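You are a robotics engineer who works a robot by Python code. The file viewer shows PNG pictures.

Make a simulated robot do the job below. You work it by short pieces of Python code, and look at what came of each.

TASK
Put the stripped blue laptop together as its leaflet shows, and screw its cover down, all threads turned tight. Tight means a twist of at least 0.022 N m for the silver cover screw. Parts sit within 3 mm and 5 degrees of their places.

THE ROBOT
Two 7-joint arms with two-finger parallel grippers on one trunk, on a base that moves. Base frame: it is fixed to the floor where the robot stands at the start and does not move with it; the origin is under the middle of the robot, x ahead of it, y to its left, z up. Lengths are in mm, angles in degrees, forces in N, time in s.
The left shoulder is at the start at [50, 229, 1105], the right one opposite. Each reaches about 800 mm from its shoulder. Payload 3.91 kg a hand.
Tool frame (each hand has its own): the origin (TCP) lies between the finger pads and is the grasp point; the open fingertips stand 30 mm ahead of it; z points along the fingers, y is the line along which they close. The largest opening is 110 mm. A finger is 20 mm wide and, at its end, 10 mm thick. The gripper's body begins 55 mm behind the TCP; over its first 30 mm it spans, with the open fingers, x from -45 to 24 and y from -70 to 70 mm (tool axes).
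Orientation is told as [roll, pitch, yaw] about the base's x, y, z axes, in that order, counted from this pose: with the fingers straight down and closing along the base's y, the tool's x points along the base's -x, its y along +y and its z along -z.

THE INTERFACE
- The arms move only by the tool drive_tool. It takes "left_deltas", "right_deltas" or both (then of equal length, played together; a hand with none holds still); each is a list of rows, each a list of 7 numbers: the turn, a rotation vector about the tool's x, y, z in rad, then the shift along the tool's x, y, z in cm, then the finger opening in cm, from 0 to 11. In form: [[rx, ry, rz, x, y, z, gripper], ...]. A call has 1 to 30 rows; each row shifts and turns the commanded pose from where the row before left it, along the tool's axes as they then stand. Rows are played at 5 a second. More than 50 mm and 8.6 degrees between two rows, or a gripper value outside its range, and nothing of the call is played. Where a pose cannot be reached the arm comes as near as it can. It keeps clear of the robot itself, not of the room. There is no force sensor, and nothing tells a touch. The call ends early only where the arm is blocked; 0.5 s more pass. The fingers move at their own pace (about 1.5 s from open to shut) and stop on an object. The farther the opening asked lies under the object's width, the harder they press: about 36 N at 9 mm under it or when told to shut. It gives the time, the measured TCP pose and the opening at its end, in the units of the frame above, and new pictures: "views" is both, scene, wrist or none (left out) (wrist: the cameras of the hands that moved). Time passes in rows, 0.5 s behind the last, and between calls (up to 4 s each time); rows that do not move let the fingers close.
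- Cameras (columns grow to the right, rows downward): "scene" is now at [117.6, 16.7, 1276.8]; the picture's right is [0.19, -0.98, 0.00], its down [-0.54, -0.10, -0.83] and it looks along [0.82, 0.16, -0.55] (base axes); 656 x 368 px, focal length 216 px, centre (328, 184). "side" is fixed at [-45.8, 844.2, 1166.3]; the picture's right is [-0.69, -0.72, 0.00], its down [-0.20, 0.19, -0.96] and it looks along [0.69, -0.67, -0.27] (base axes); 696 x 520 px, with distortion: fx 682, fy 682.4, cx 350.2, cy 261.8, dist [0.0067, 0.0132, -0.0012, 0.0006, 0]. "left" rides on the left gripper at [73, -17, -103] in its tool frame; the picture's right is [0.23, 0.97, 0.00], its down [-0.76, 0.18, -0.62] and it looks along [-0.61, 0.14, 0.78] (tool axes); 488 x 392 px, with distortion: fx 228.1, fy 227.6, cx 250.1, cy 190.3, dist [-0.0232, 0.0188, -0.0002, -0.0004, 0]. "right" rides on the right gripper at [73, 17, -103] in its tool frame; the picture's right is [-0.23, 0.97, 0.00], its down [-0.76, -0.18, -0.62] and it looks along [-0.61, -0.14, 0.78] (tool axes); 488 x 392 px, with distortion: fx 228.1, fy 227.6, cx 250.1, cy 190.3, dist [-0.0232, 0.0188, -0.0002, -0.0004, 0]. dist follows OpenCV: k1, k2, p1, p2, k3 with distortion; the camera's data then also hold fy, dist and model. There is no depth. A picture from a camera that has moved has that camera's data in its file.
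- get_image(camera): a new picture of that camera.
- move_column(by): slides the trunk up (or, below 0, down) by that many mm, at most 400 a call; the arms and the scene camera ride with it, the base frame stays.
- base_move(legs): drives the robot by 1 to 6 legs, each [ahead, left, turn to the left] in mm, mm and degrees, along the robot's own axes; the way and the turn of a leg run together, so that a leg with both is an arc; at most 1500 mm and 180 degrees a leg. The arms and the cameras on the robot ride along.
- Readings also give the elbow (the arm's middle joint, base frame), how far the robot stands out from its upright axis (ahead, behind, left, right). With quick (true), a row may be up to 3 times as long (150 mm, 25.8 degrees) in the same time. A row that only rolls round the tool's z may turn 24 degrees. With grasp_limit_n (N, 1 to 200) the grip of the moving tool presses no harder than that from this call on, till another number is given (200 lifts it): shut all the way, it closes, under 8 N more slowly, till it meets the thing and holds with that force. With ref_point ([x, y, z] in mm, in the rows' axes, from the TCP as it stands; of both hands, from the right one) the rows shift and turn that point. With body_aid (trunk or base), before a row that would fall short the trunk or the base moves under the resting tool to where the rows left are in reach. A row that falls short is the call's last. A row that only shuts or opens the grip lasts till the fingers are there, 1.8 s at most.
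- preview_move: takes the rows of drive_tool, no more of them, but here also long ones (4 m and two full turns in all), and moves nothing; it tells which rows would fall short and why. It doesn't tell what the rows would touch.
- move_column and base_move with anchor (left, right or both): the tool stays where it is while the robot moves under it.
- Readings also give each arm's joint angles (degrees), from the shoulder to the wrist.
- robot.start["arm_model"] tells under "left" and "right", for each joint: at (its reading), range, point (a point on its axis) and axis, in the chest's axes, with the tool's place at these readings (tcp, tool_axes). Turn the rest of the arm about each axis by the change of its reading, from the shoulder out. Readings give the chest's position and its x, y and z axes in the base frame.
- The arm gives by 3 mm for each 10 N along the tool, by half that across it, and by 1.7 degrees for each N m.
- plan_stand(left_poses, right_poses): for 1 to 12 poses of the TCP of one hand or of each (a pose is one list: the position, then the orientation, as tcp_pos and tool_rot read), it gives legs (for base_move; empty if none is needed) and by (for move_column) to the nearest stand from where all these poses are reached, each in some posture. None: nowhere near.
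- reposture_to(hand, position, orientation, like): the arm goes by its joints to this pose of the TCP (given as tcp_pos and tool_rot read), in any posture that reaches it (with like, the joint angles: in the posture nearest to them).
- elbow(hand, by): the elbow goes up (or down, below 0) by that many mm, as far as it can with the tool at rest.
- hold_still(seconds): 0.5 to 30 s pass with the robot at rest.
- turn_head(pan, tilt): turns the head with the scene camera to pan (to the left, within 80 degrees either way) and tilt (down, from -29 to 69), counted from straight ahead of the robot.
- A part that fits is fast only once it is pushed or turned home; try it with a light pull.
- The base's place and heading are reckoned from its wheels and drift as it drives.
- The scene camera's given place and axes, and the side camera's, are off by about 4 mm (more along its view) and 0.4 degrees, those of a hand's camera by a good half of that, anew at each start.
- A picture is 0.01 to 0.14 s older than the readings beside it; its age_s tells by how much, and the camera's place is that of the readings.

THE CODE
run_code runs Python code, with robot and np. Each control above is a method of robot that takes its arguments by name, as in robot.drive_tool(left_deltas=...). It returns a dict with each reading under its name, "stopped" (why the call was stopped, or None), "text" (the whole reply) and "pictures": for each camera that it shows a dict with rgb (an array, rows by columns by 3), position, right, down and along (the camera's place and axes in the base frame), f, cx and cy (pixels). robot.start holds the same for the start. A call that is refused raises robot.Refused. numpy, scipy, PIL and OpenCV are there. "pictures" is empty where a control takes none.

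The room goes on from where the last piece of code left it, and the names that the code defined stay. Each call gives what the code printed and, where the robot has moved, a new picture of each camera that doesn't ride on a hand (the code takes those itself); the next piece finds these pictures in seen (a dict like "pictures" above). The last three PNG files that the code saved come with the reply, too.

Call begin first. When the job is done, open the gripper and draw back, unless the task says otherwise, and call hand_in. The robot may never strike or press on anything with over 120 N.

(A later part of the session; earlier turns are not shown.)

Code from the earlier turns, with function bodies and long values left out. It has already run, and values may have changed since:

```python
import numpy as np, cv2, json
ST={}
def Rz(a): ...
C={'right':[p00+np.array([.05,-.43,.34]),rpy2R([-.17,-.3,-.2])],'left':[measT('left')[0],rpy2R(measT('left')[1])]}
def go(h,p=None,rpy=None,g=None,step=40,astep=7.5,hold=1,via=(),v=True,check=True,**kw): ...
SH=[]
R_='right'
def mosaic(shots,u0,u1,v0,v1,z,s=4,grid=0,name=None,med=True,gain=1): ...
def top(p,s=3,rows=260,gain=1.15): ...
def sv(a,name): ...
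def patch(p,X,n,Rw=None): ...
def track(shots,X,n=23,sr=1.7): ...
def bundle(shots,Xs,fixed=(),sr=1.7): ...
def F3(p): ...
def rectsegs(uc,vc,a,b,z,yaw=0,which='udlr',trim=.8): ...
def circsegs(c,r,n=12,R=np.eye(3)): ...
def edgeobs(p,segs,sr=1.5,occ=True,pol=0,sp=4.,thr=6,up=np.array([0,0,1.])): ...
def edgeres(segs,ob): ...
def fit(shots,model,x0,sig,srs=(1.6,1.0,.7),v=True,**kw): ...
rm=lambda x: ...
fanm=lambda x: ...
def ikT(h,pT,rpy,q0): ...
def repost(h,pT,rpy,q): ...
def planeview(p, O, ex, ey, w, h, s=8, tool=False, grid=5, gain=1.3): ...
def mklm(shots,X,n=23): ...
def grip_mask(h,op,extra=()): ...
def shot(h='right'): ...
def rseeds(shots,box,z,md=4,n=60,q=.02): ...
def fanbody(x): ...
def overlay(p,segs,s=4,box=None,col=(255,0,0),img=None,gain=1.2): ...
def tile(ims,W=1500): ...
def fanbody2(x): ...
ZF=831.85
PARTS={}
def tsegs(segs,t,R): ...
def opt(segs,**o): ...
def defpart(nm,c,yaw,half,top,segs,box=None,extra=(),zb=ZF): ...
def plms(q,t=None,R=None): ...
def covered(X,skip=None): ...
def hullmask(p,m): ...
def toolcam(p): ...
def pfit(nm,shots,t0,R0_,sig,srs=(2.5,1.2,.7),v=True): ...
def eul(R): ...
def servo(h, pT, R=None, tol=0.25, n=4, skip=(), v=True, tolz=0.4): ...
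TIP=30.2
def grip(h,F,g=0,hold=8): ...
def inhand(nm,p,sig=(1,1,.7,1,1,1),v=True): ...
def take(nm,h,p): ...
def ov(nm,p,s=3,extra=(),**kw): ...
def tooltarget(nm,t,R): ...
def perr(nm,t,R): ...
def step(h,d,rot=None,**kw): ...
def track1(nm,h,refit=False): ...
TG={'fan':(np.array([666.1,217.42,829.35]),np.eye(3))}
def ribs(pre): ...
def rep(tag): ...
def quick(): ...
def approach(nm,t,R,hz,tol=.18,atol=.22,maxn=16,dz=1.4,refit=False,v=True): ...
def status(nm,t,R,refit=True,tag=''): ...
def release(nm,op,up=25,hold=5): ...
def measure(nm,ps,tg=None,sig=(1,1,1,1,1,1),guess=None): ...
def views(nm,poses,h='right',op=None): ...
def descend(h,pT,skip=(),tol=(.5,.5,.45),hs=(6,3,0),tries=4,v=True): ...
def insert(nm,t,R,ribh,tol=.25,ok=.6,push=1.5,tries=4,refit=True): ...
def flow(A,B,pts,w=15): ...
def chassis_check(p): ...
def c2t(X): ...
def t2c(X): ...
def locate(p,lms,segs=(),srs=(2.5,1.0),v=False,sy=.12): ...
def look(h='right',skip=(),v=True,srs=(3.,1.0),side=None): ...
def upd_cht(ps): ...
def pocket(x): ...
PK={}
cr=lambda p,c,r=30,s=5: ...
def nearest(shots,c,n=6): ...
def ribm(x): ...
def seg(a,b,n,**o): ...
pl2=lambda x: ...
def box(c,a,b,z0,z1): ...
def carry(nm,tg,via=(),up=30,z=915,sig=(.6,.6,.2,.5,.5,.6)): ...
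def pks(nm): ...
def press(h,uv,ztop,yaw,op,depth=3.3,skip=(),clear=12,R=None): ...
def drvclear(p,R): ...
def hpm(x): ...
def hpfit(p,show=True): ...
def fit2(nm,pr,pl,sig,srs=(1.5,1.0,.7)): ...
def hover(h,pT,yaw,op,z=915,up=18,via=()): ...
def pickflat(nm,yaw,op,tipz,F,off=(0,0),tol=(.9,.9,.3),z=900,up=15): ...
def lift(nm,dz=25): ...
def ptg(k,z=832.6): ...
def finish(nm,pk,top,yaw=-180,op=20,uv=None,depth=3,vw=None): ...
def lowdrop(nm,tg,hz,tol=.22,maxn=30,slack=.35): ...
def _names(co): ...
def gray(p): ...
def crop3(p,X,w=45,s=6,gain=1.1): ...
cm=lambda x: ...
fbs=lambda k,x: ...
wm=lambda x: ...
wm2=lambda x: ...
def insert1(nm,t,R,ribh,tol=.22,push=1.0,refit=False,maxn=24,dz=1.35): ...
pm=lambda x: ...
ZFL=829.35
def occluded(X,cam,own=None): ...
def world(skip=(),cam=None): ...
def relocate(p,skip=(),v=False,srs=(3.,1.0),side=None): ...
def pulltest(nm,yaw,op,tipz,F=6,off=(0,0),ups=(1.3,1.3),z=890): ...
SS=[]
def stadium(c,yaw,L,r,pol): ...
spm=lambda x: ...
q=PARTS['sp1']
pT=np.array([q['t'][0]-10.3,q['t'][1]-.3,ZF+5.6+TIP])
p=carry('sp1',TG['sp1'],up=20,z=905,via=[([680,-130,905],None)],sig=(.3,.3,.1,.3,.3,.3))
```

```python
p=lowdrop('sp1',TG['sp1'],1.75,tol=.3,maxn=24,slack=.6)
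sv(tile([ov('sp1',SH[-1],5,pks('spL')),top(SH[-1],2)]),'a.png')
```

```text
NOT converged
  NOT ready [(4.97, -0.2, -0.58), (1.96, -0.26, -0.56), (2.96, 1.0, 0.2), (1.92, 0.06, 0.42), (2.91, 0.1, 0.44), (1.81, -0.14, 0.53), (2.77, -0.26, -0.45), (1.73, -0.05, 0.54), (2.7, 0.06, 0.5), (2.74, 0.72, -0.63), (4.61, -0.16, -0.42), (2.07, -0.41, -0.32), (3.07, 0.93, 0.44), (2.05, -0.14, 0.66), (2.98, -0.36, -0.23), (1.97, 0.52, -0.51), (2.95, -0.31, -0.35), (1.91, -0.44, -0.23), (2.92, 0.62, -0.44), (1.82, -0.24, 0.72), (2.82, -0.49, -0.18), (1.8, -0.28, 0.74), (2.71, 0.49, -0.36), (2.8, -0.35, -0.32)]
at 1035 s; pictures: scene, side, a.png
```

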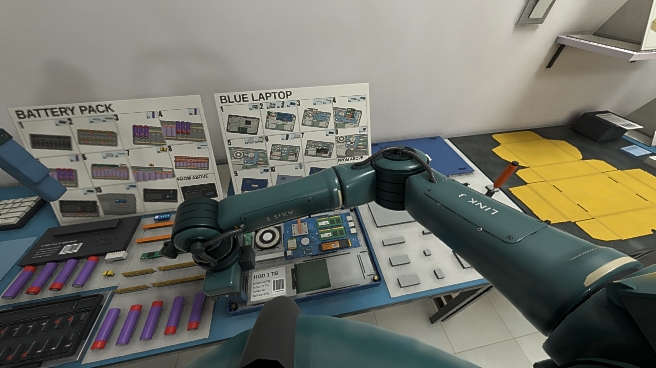

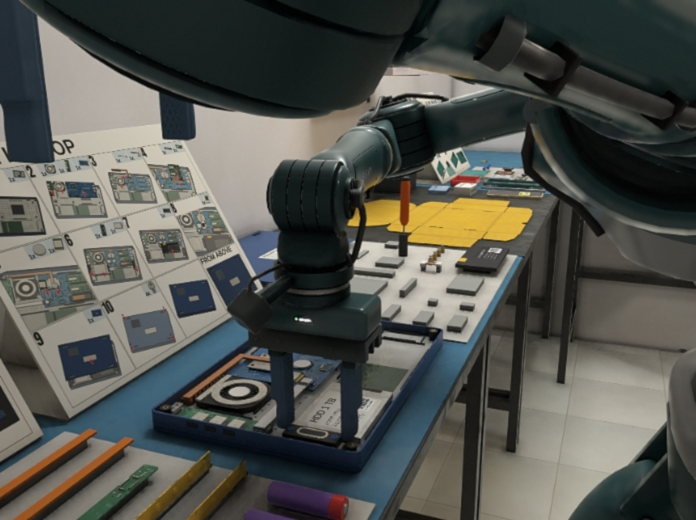

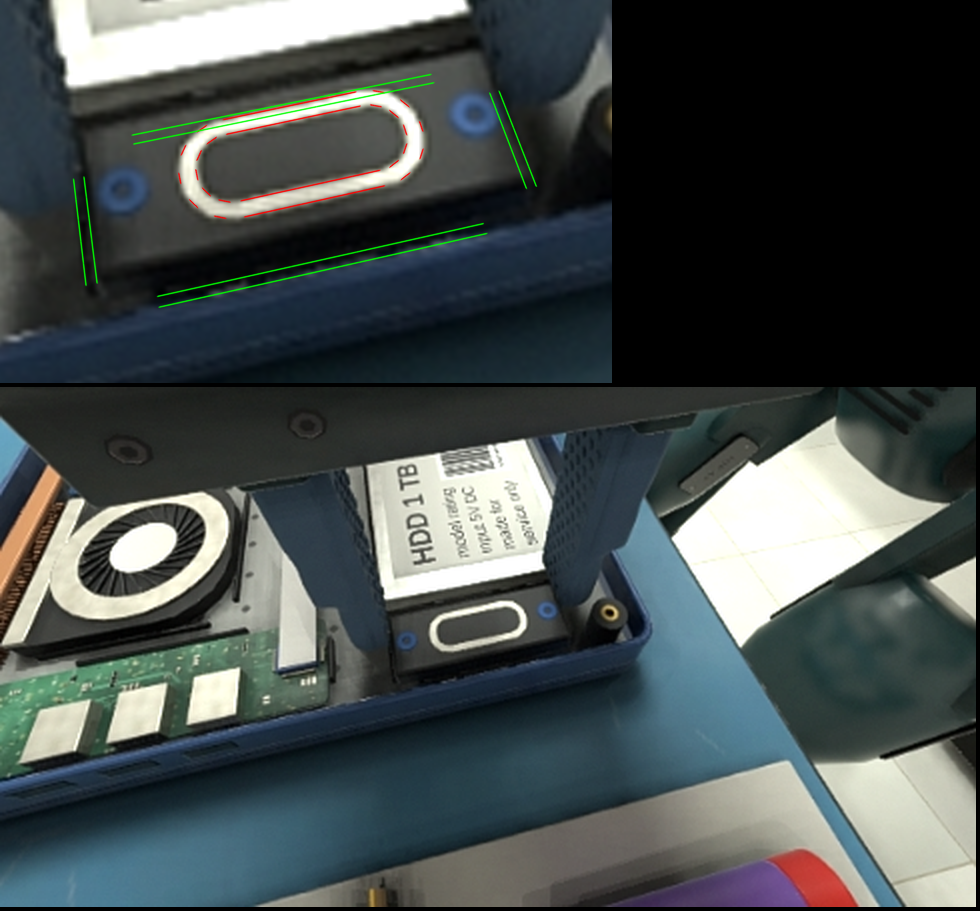

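```python
step(R_,np.array([0,0,-1.3]),hold=2); p,e,a=status('sp1',*TG['sp1'],refit=True)
step(R_,np.array([0,0,-1.1]),hold=2); p,e,a=status('sp1',*TG['sp1'],refit=True)
if -e[2]<2.0 and np.abs(e[:2]).max()<.75:
    release('sp1',57,up=20)
    ps=views('sp1',[([552,262,885],[0,0,-90]),([545,272,885],[0,0,-180])],op=90); measure('sp1',ps,TG['sp1'],guess=TG['sp1'],sig=(1,1,1,2,2,1))
    sv(tile([ov('sp1',p_,5,pks('spL')) for p_ in ps]),'a.png')
```

```text
above 3.66 e [ 0.45 -0.34] a [ 0.01 -0.26 -0.28] act-cmd [ 0.92  0.89 -1.97] gt [10.76 -0.21 35.73] op 53.1
   above 2.55 e [ 0.5  -0.35] a [-0.11 -0.26 -0.32] act-cmd [ 0.88  0.9  -1.96] gt [10.78 -0.21 35.74] op 53.1
at 1037 s; pictures: scene, side
```

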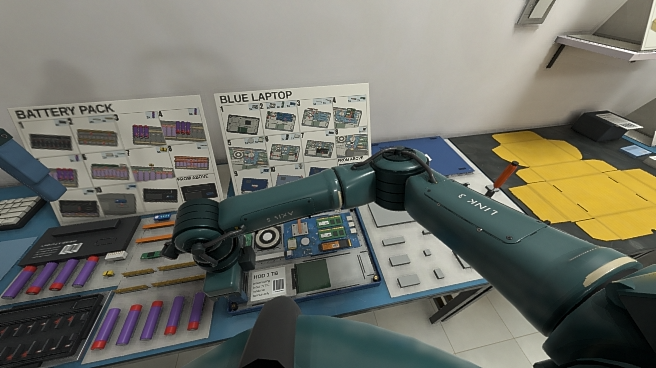

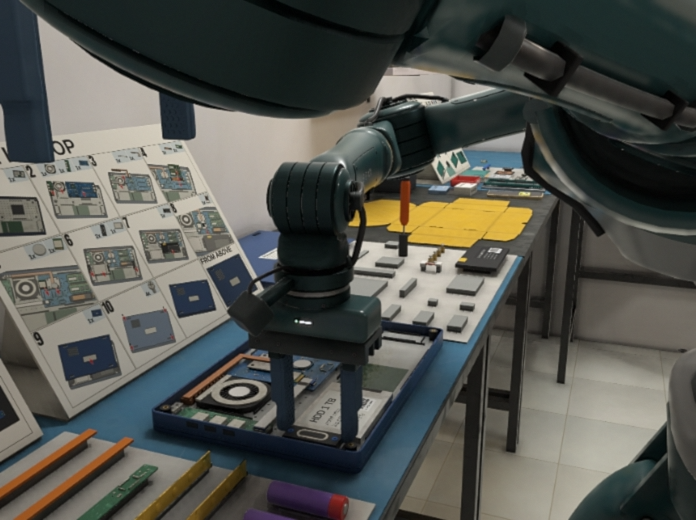

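```python
for k in range(2):
    step(R_,np.array([0,0,-1.15]),hold=2); p,e,a=status('sp1',*TG['sp1'],refit=True)
    if -e[2]<1.7: break
if -e[2]<2.0 and np.abs(e[:2]).max()<.75:
    release('sp1',57,up=20)
    ps=views('sp1',[([552,262,885],[0,0,-90]),([545,272,885],[0,0,-180])],op=90); measure('sp1',ps,TG['sp1'],guess=TG['sp1'],sig=(1,1,1,2,2,1))
    sv(tile([ov('sp1',p_,5,pks('spL')) for p_ in ps]),'a.png')
```

```text
above 1.68 e [ 0.46 -0.28] a [-0.24 -0.25 -0.32] act-cmd [ 0.89  0.8  -1.67] gt [10.79 -0.21 35.75] op 53.1
  pfit sp1 d [-0.15  0.12  0.16 -0.15 -1.57  0.09] sd [0.13 0.07 0.09 0.37 0.85 0.17] n 4 88 med 0.30
  sp1 off by [-0.12 -0.15  0.16] deg [ 1.57 -0.15  0.09] at [554.08 275.16 829.51]
at 1043 s; pictures: scene, side, a.png
```

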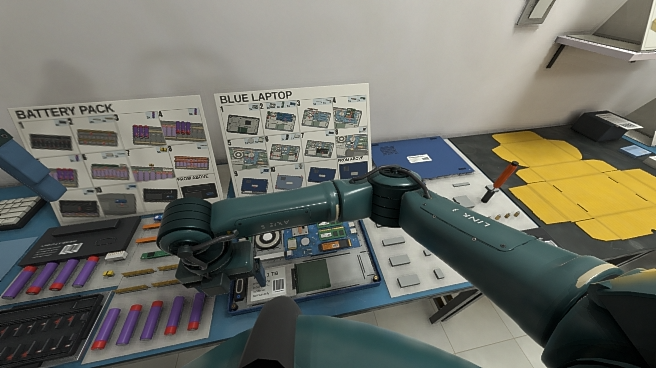

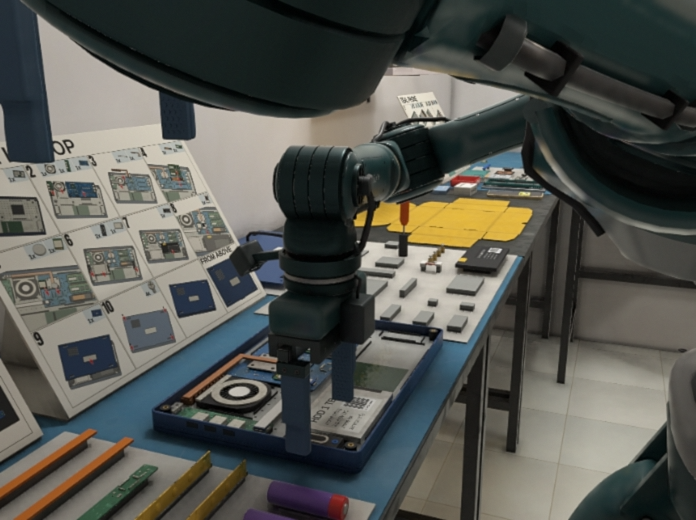

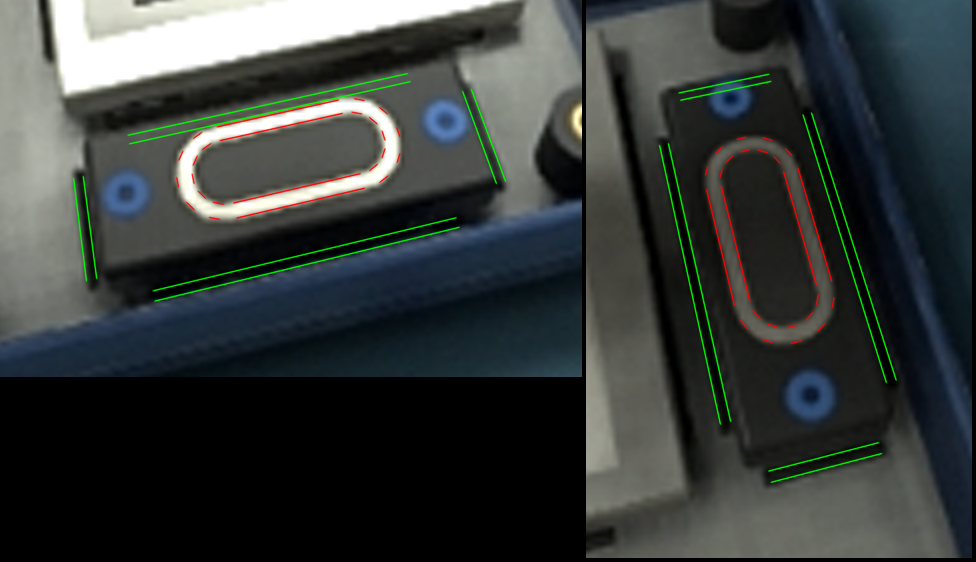

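```python
go(R_,[552,270,885],[0,0,-90],v=False)
ims=finish('sp1',pks('spL'),838.1,yaw=-90,op=4,uv=TG['sp1'][0][:2]+[0,-.7],depth=3.2,vw=[([552,262,885],[0,0,-90]),([545,272,885],[0,0,-180])]); sv(tile(ims),'b.png')
q=PARTS['sp2']; pT=np.array([q['t'][0]+10.4,q['t'][1]-.3,ZF+3.2+TIP])
hover(R_,pT,-180,62,z=905,up=16,via=[([680,-130,905],None)]); p=look(R_); sv(tile([ov('sp2',p,5),top(p,2)]),'a.png')
```

```text
press: tips at z 837.09 (top 838.10) xy [0.03 0.54] force ~7 N (20, 108)
  pfit sp1 d [ 0.11 -0.03  0.19 -0.21 -1.11  0.13] sd [0.13 0.07 0.09 0.36 0.82 0.18] n 4 88 med 0.27
  sp1 off by [0.03 0.11 0.19] deg [ 1.11 -0.21  0.13] at [554.23 275.43 829.54]
r cmd [ 777.  -241.1  881.2] [   0.    0. -180.] err [-0. -1. -1.] [-0.3   0.2   0.17] open 62.0 J [  71   49  -76   68 -102   86   18] t 1063.0
  loc mat [ 776.93 -242.45  880.97] -prior [-0.01 -0.77  0.35] [ 0.01  0.03 -0.  ] sd [0.14 0.09 0.21] n (4, 43) med 0.24
at 1063 s; pictures: scene, side, b.png, a.png
```

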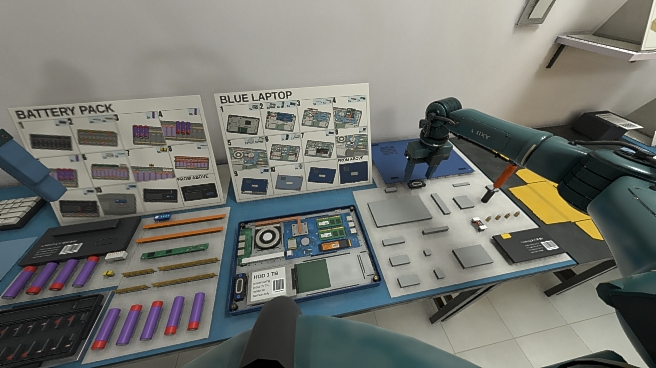

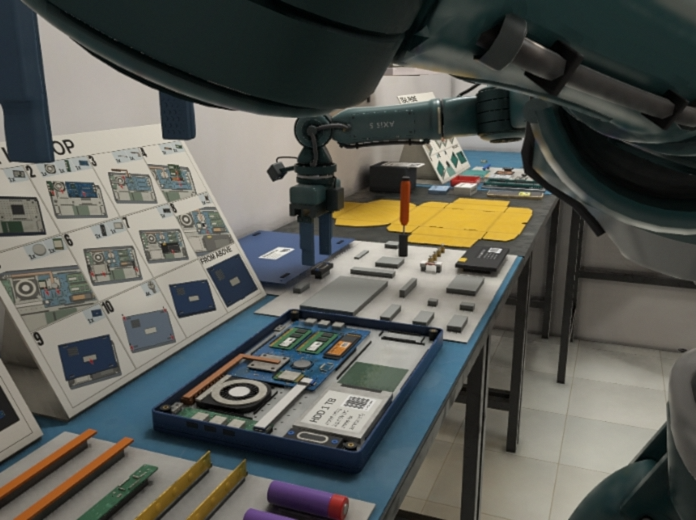

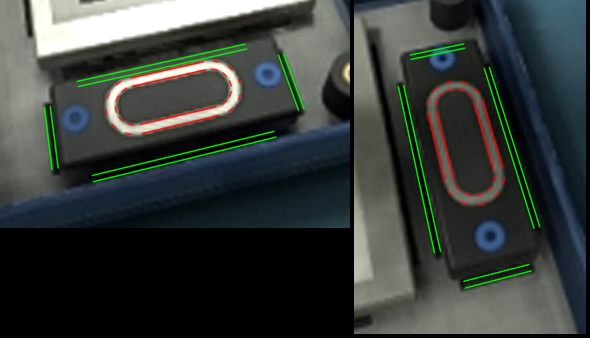

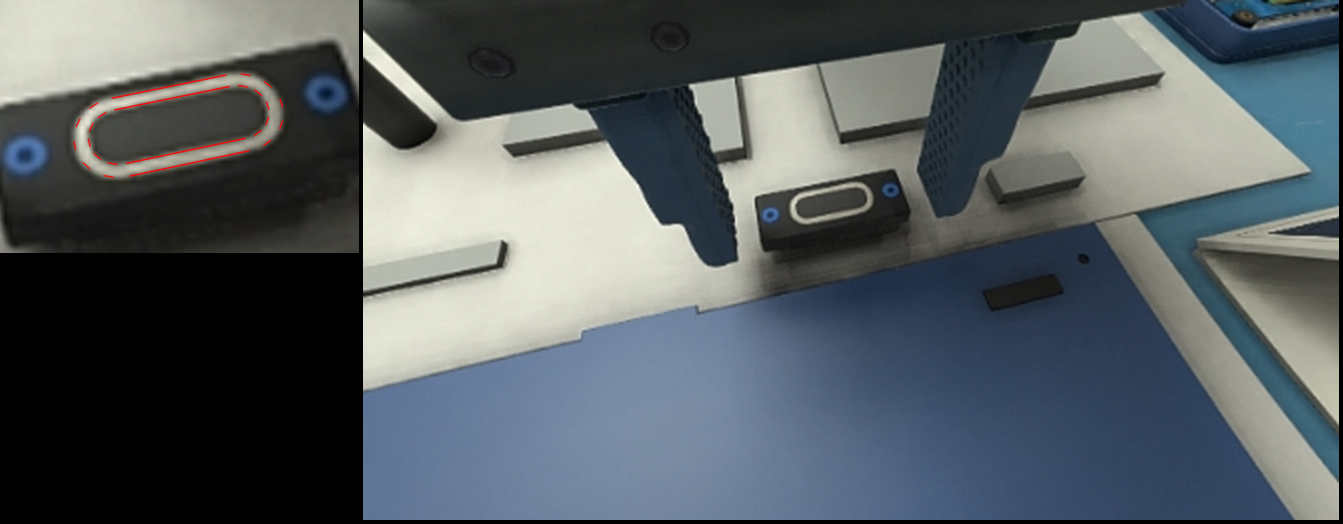

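```python
p=descend(R_,pT,tol=(.7,.9,.5),tries=6); print(p['tp']-pT)
take('sp2',R_,p); grip(R_,14); p2=lift('sp2',20)
if 50<ST['right_opening']<56:
    p=carry('sp2',TG['sp2'],up=20,z=905,via=[([680,-130,905],None)],sig=(.3,.3,.1,.3,.3,.3))
    sv(tile([ov('sp2',p,5,pks('spR')),top(p,2)]),'b.png')
```

```text
descend e [ 0.05 -0.03 -0.09] n (4, 37) [   0.17   -0.15 -179.94]
[-0.05  0.03  0.09]
  expected [-10.27  -0.38  33.52]
  grip: opening 53.2
  pfit sp2 d [ 0.01 -0.16  0.01  0.    0.02 -0.05] sd [0.07 0.07 0.08 0.1  0.1  0.37] n 0 44 med 0.31
  in hand [-10.25  -0.22  33.51] world [ 766.53 -240.75  831.61] [ 0.02  0.02 -0.03]
  pfit sp2 d [-0.   -0.    0.   -0.    0.02 -0.02] sd [0.06 0.07 0.05 0.1  0.1  0.25] n 0 44 med 0.32
  in hand [-10.25  -0.22  33.51] world [ 766.23 -240.83  852.1 ] [0.11 0.01 0.05]
  opening 53.2
r cmd [553.3   0.4 882.8] [  0.2  -0.1 -89.7] err [-0.4 -0.8 -1.4] [-0.69  0.16  0.05] open 53.2 J [  69   44  -88  128 -110   90   -7] t 1073.1
  loc ch [553.96   0.9  882.24] -prior [-0.09 -0.72  0.27] [-0.15 -0.12 -0.01] sd [0.07 0.1  0.12] n (31, 128) med 0.52
  pfit sp2 d [-0.02  0.01 -0.   -0.01 -0.02  0.02] sd [0.09 0.08 0.1  0.27 0.27 0.25] n 0 44 med 0.25
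  in hand [-10.27  -0.23  33.51] world [553.86  -9.77 848.85] [-0.03  0.55 90.07]
at 1073 s; pictures: scene, side, a.png, b.png
```

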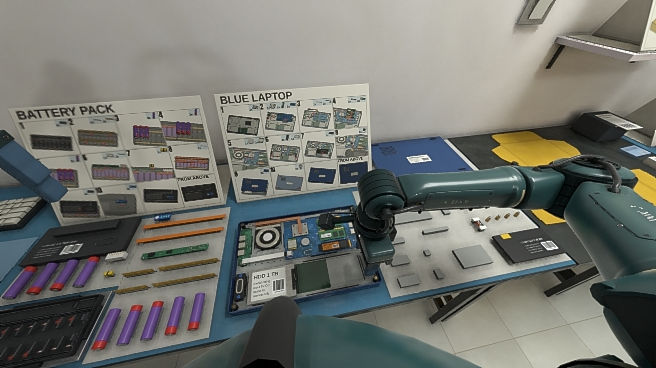

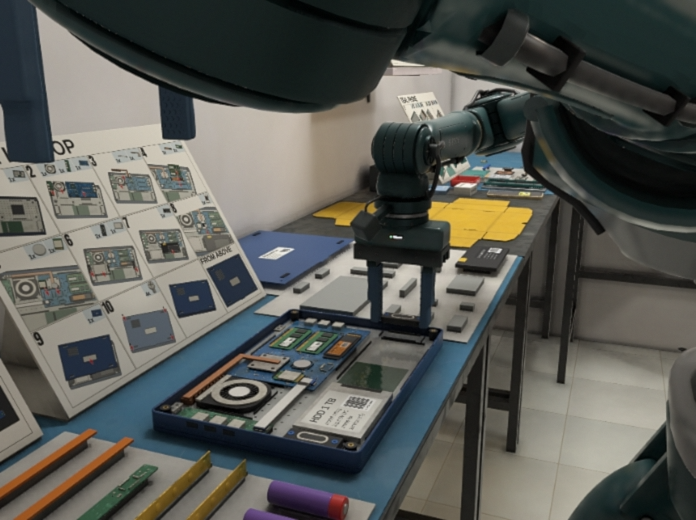

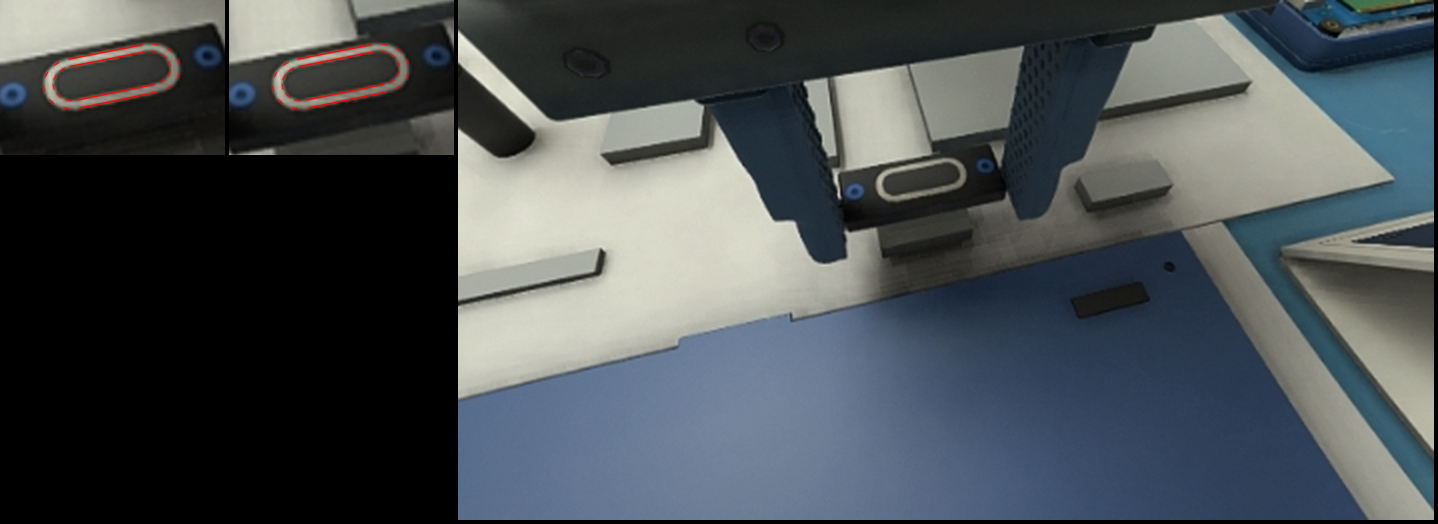

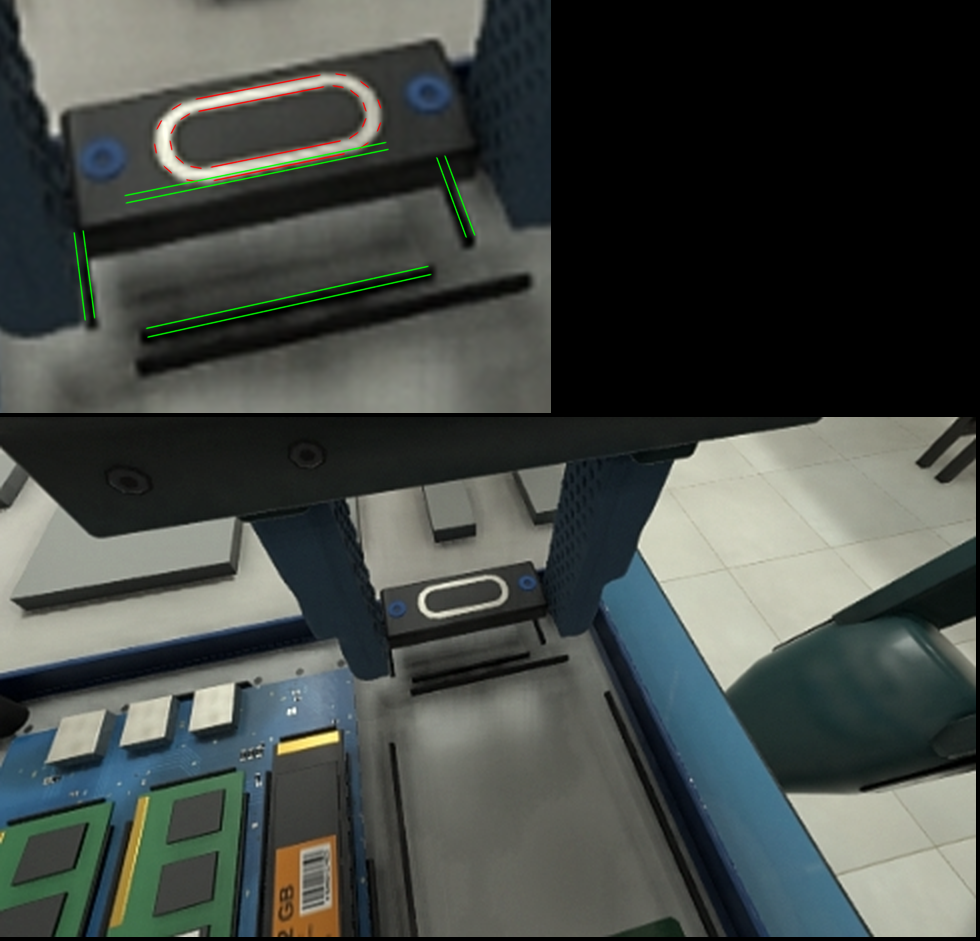

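```python
p,e=insert1('sp2',*TG['sp2'],2.2,tol=.35,push=1.2,maxn=14,refit=True)
sv(tile([ov('sp2',p,5,pks('spR')),top(p,2)]),'a.png')
```

```text
start above 2.61 e [-0.15 -0.03] a [ 0.11  0.09 -0.11] n (25, 105) sd [0.06 0.09 0.13]
   above 0.85 e [-0.15  0.04] a [ 0.09  0.14 -0.1 ] act-cmd [-0.1   1.05 -1.04] gt [-10.27  -0.23  33.52] op 53.2
   above -0.25 e [-0.57  0.16] a [ 0.08  0.14 -0.09] act-cmd [ 0.36  0.93 -0.78] gt [-10.28  -0.24  33.53] op 53.2
   above -0.41 e [-0.21  0.34] a [ 0.03  0.28 -0.11] act-cmd [-0.08  0.75  0.42] gt [-10.28  -0.23  33.54] op 53.2
at 1082 s; pictures: scene, side, a.png
```

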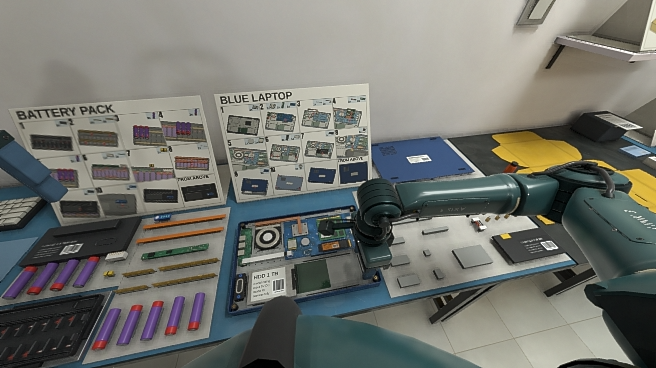

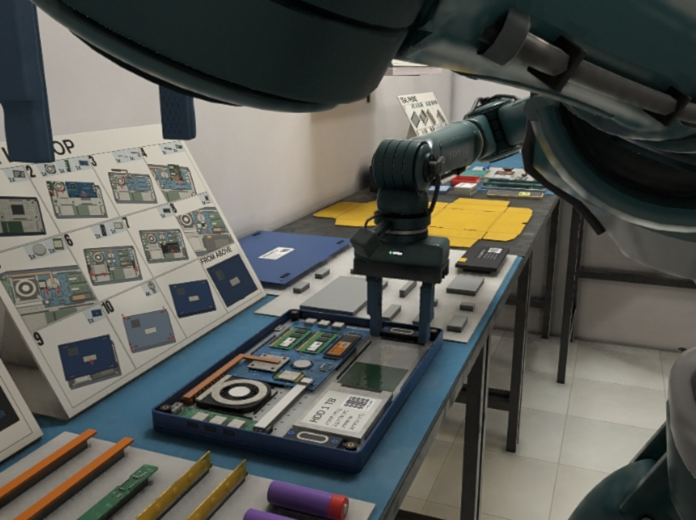

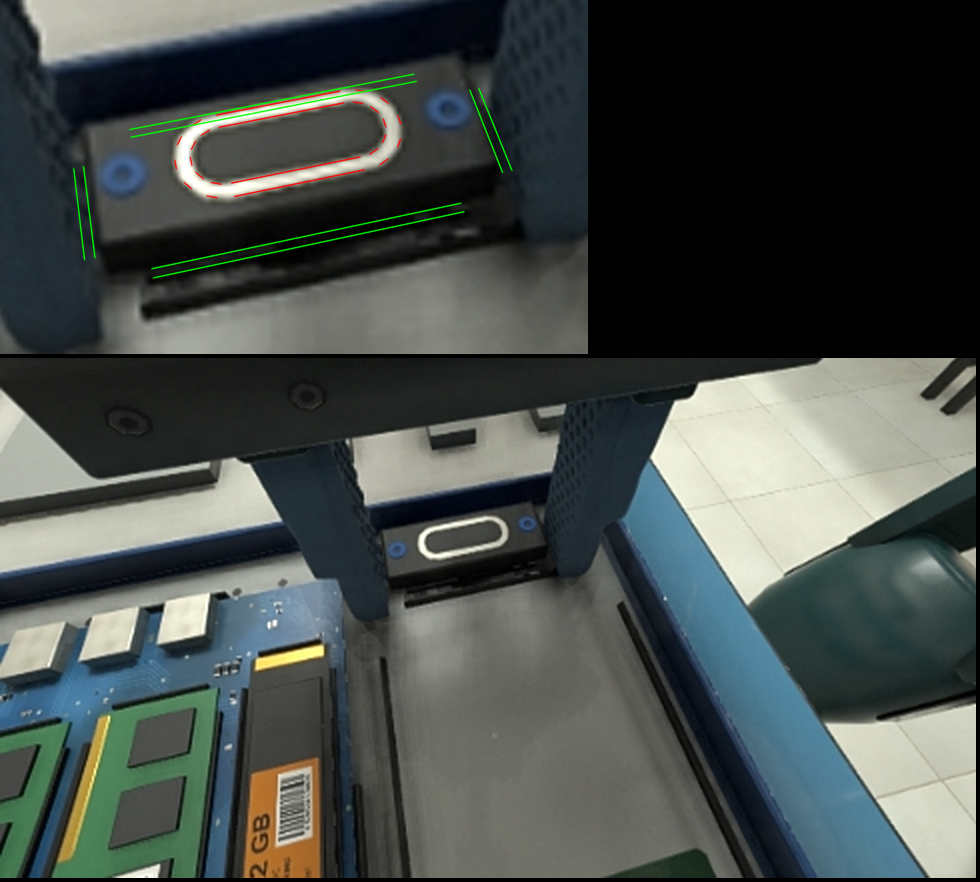

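```python
step(R_,np.array([0,0,1.3]),hold=1)
release('sp2',57,up=20)
ims=finish('sp2',pks('spR'),837.3,yaw=-90,op=4,uv=TG['sp2'][0][:2]+[0,.7],depth=3.3,vw=[([552,-15,885],[0,0,-90]),([545,-8,885],[0,0,-180])])
go(R_,[552,200,885],[0,0,-90],v=False,g=4)
ims+=finish('sp1',pks('spL'),837.3,yaw=-90,op=4,uv=TG['sp1'][0][:2]+[0,-.7],depth=3.3,vw=[([552,262,885],[0,0,-90]),([545,272,885],[0,0,-180])]); sv(tile(ims),'a.png')
upd_cht(SH[-2:])
q=PARTS['ba']; print([l[0].round(1).tolist() for l in q['lms']])
```

```text
press: tips at z 837.19 (top 837.30) xy [0.19 0.62] force ~11 N (25, 99)
  pfit sp2 d [-0.08 -0.17 -0.1  -0.45 -0.45 -0.02] sd [0.11 0.07 0.09 0.38 0.7  0.19] n 4 88 med 0.23
  sp2 off by [ 0.17 -0.08 -0.1 ] deg [ 0.45 -0.45 -0.02] at [554.37  -8.28 829.25]
  press: tips at z 837.17 (top 837.30) xy [0.13 0.08] force ~10 N (20, 110)
  pfit sp1 d [ 0.1  -0.03  0.24 -0.21 -1.22  0.1 ] sd [0.13 0.07 0.09 0.36 0.83 0.17] n 4 88 med 0.24
  sp1 off by [0.03 0.1  0.24] deg [ 1.22 -0.21  0.1 ] at [554.23 275.41 829.59]
  chassis now at [-2.02 -1.72  0.  ] yaw 0.10
[[3.1, -9.1, 7.1], [3.8, 12.5, 7.1], [3.7, -17.0, 7.0], [3.0, -22.7, 7.1], [-5.2, -61.2, 7.1], [-24.4, -61.3, 7.1], [-5.2, -32.0, 7.0], [3.5, -33.0, 7.1], [23.5, 29.5, 7.2], [3.5, -27.7, 7.2], [4.2, 7.7, 7.1], [3.4, -37.1, 7.0], [23.5, 49.9, 7.2], [-24.1, -31.7, 7.0], [2.8, -2.4, 7.1], [-11.0, -3.8, 7.0], [-19.5, -57.5, 6.9], [8.0, 14.5, 7.1], [-10.4, 14.1, 7.0], [3.1, -45.4, 7.3], [-7.5, -45.5, 7.3], [-10.7, -10.0, 7.1], [-16.8, -23.6, 6.9], [3.5, 3.9, 7.1], [-16.9, 8.4, 7.0], [-21.5, 14.9, 7.0], [-19.4, -34.3, 7.1], [-16.1, 14.2, 7.1], [-10.8, 9.7, 7.2], [-11.2, -24.0, 6.9], [-5.8, 3.9, 7.0], [6.5, -43.1, 7.1], [-16.3, -4.4, 6.9]]
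at 1108 s; pictures: scene, side, a.png
```

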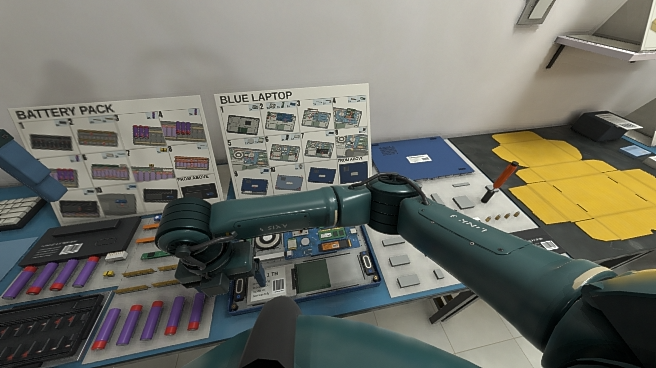

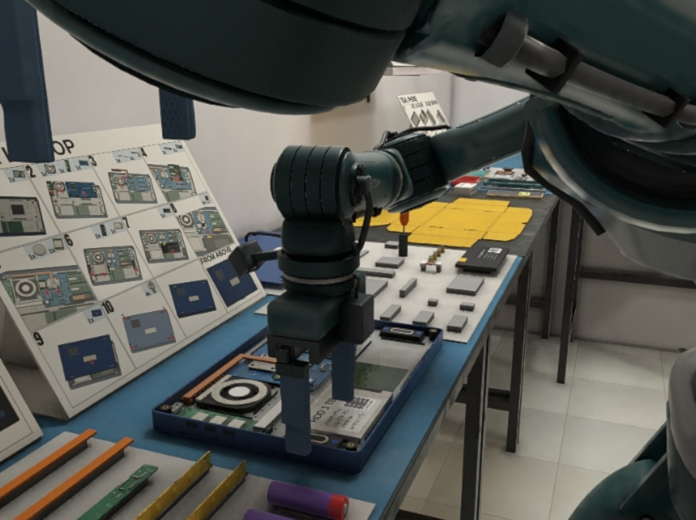

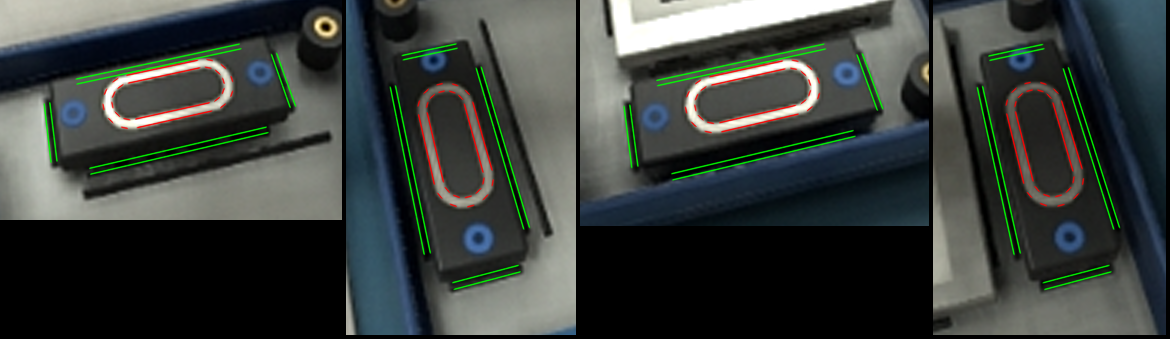

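```python
q=PARTS['ba']; pT=np.array([q['t'][0]+.25,q['t'][1],ZF+4.0+TIP])
go(R_,[545,200,905],[0,0,-135],v=False,via=[([*C[R_][0][:2],905],None)])
hover(R_,pT,-90,82,z=905,up=18); p=look(R_,skip=('ba',)); t0_,R0_=q['t'].copy(),q['R'].copy(); measure('ba',[p],sig=(1,1,.05,.05,.05,1)); print(q['t']-t0_)
sv(tile([ov('ba',p,3),top(p,2)]),'a.png')
```

```text
r cmd [ 524.9 -414.9  884.1] [  0.   0. -90.] err [-0.8  0.4  4.1] [-0.4   0.2  -0.23] open 82.6 J [ 71 101 -90 102 -91  72 -89] t 1114.3
  loc mat [ 524.92 -415.08  886.85] -prior [ 0.46 -0.43  0.31] [-0.   -0.   -0.01] sd [0.66 0.34 1.33] n (1, 0) med 0.02
  pfit ba d [ 0.35 -0.1  -0.52 -0.07 -0.05  0.01] sd [0.02 0.04 0.07 0.06 0.08 0.03] n 33 135 med 0.29
[ 0.35 -0.1  -0.52]
at 1114 s; pictures: scene, side, a.png
```

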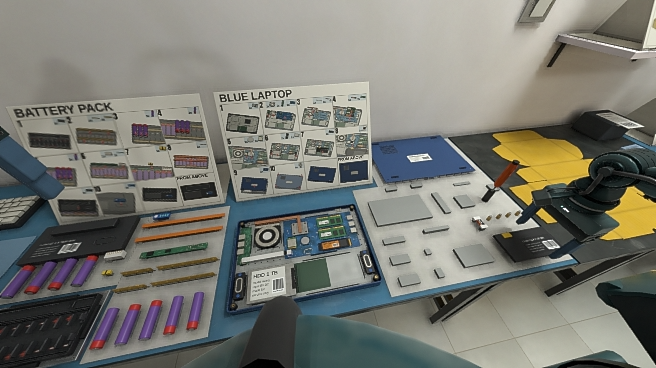

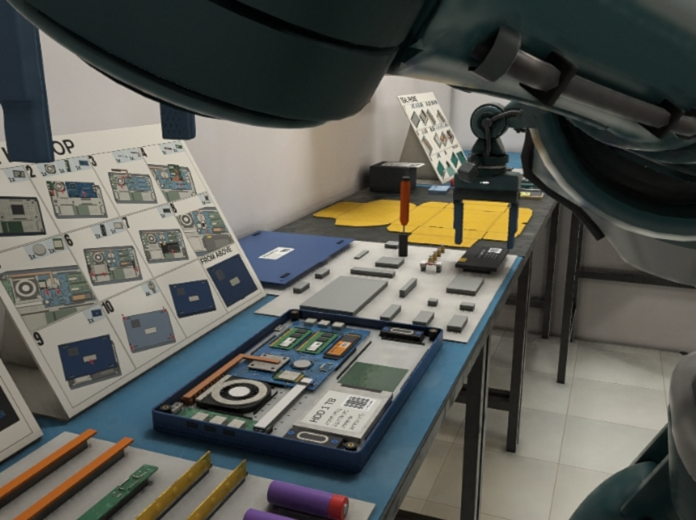

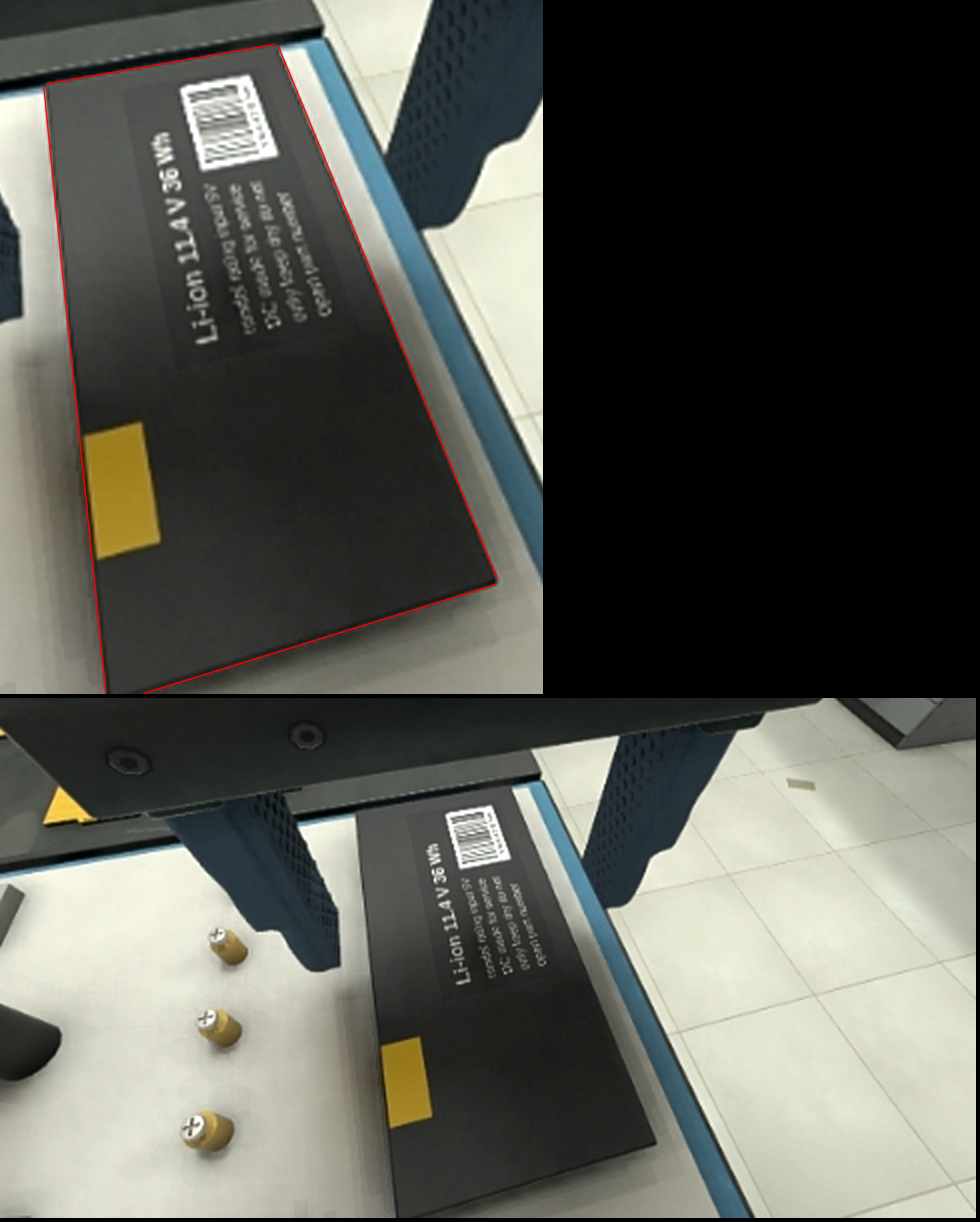

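```python
q=PARTS['ba']; q['t'],q['R']=t0_.copy(),R0_.copy()
KS=[]
for pp,rp in [([585,-450,882],[0,0,-90]),([585,-400,882],[0,0,-90]),([595,-345,882],[0,0,-90]),([595,-335,882],[0,0,-135]),([590,-330,882],[0,0,-180]),([595,-335,882],[0,0,-90]),([600,-345,882],[0,0,-45]),([610,-340,882],[0,0,0]),([615,-400,882],[0,0,0]),([615,-450,882],[0,0,0]),([595,-440,882],[0,0,-45])]:
    go(R_,pp,rp,g=100,hold=3,v=False); KS.append(look(R_))
sv(tile([crop3(p_,[601,-339,836],42,5.5,1.) for p_ in KS[2:8]]),'a.png')
sv(mosaic(KS,480,720,-500,-200,ZF,4.5,grid=10),'b.png')
```

```text
loc mat [ 585.5  -450.66  885.49] -prior [ 0.92 -0.03  0.85] [-0.05 -0.03  0.08] sd [0.11 0.11 0.21] n (21, 25) med 0.13
  loc mat [ 584.38 -400.77  883.83] -prior [ 0.45 -0.32  0.93] [-0.01  0.01  0.04] sd [0.08 0.09 0.14] n (16, 12) med 0.27
  loc mat [ 595.46 -346.44  883.66] -prior [ 0.23 -0.51  1.06] [-0.01  0.05  0.04] sd [0.08 0.1  0.21] n (15, 3) med 0.30
  loc mat [ 595.16 -336.35  883.73] -prior [ 0.62 -0.4   1.01] [0.02 0.01 0.04] sd [0.12 0.11 0.28] n (10, 9) med 0.25
  loc mat [ 589.52 -330.2   883.83] -prior [0.65 0.43 1.35] [0.03 0.08 0.08] sd [0.08 0.06 0.1 ] n (10, 58) med 0.24
  loc mat [ 595.07 -335.14  884.11] -prior [-0.11 -0.54  1.57] [-0.01  0.04  0.16] sd [0.09 0.13 0.25] n (14, 1) med 0.28
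  loc mat [ 599.39 -345.2   884.48] -prior [0.13 0.22 1.22] [-0.11  0.08  0.12] sd [0.08 0.06 0.09] n (40, 36) med 0.29
  loc mat [ 610.54 -341.13  884.26] -prior [0.7  0.29 1.12] [-0.14 -0.02  0.1 ] sd [0.08 0.06 0.1 ] n (24, 45) med 0.25
Traceback (most recent call last):
  File "code139", line 4, in <module>
    go(R_,pp,rp,g=100,hold=3,v=False); KS.append(look(R_))
    ~~^^^^^^^^^^^^^^^^^^^^^^^^^^^^^^^
  File "code17", line 37, in go
    r=play(h,rows+[[0,0,0,0,0,0,GR[h]]]*hold,check,**kw)
  File "code22", line 19, in play
    return _play(h,rows,check,**kw)
  File "code17", line 28, in play
    if not t.startswith('every'): raise RuntimeError(t)
                                  ^^^^^^^^^^^^^^^^^^^^^
RuntimeError: right hand would fall short: row 2 (row 2: joint 7 at its end (1 is at the shoulder); short by 19.0 mm and 0.0 degrees; another posture of the arm reaches the last pose; with body_aid the robot looks for a place from which the rows are in reach)
at 1129 s; pictures: scene, side
```

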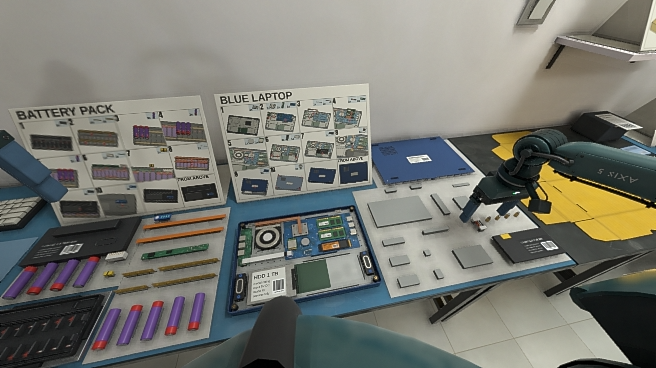

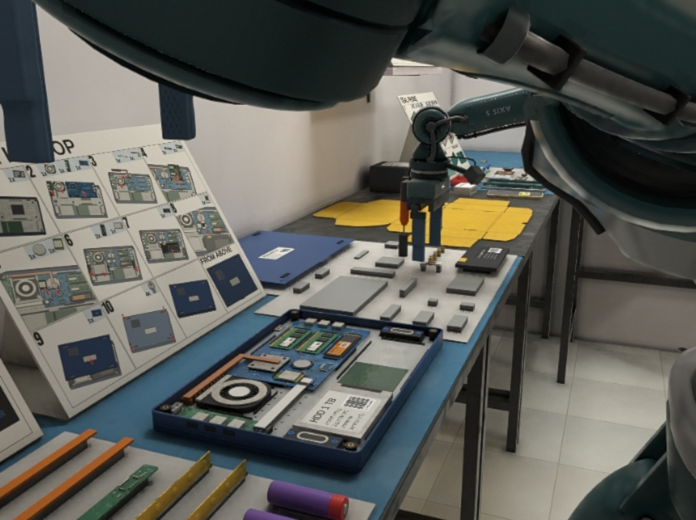

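```python
for pp,rp in [([600,-350,882],[0,0,-35]),([597,-400,882],[0,0,-40]),([595,-445,882],[0,0,-45])]:
    go(R_,pp,rp,g=100,hold=3,v=False); KS.append(look(R_))
sv(tile([crop3(p_,[601,-339,836],42,5.5,1.) for p_ in KS[2:8]]),'a.png')
sv(mosaic(KS,480,720,-500,-200,ZF,4.5,grid=10),'b.png')
sv(tile([top(KS[i],1.5) for i in (0,7,9,10)]),'c.png')
```

```text
loc mat [ 600.11 -350.28  884.6 ] -prior [ 0.52 -0.18  0.92] [-0.12  0.08  0.05] sd [0.07 0.06 0.08] n (42, 42) med 0.18
  loc mat [ 597.13 -399.35  883.87] -prior [0.32 1.   1.21] [-0.07  0.09  0.22] sd [0.07 0.05 0.08] n (43, 43) med 0.21
  loc mat [ 595.68 -445.16  883.77] -prior [0.97 0.33 0.69] [-0.07  0.05  0.09] sd [0.07 0.1  0.16] n (25, 37) med 0.23
at 1133 s; pictures: scene, side, a.png, b.png, c.png
```

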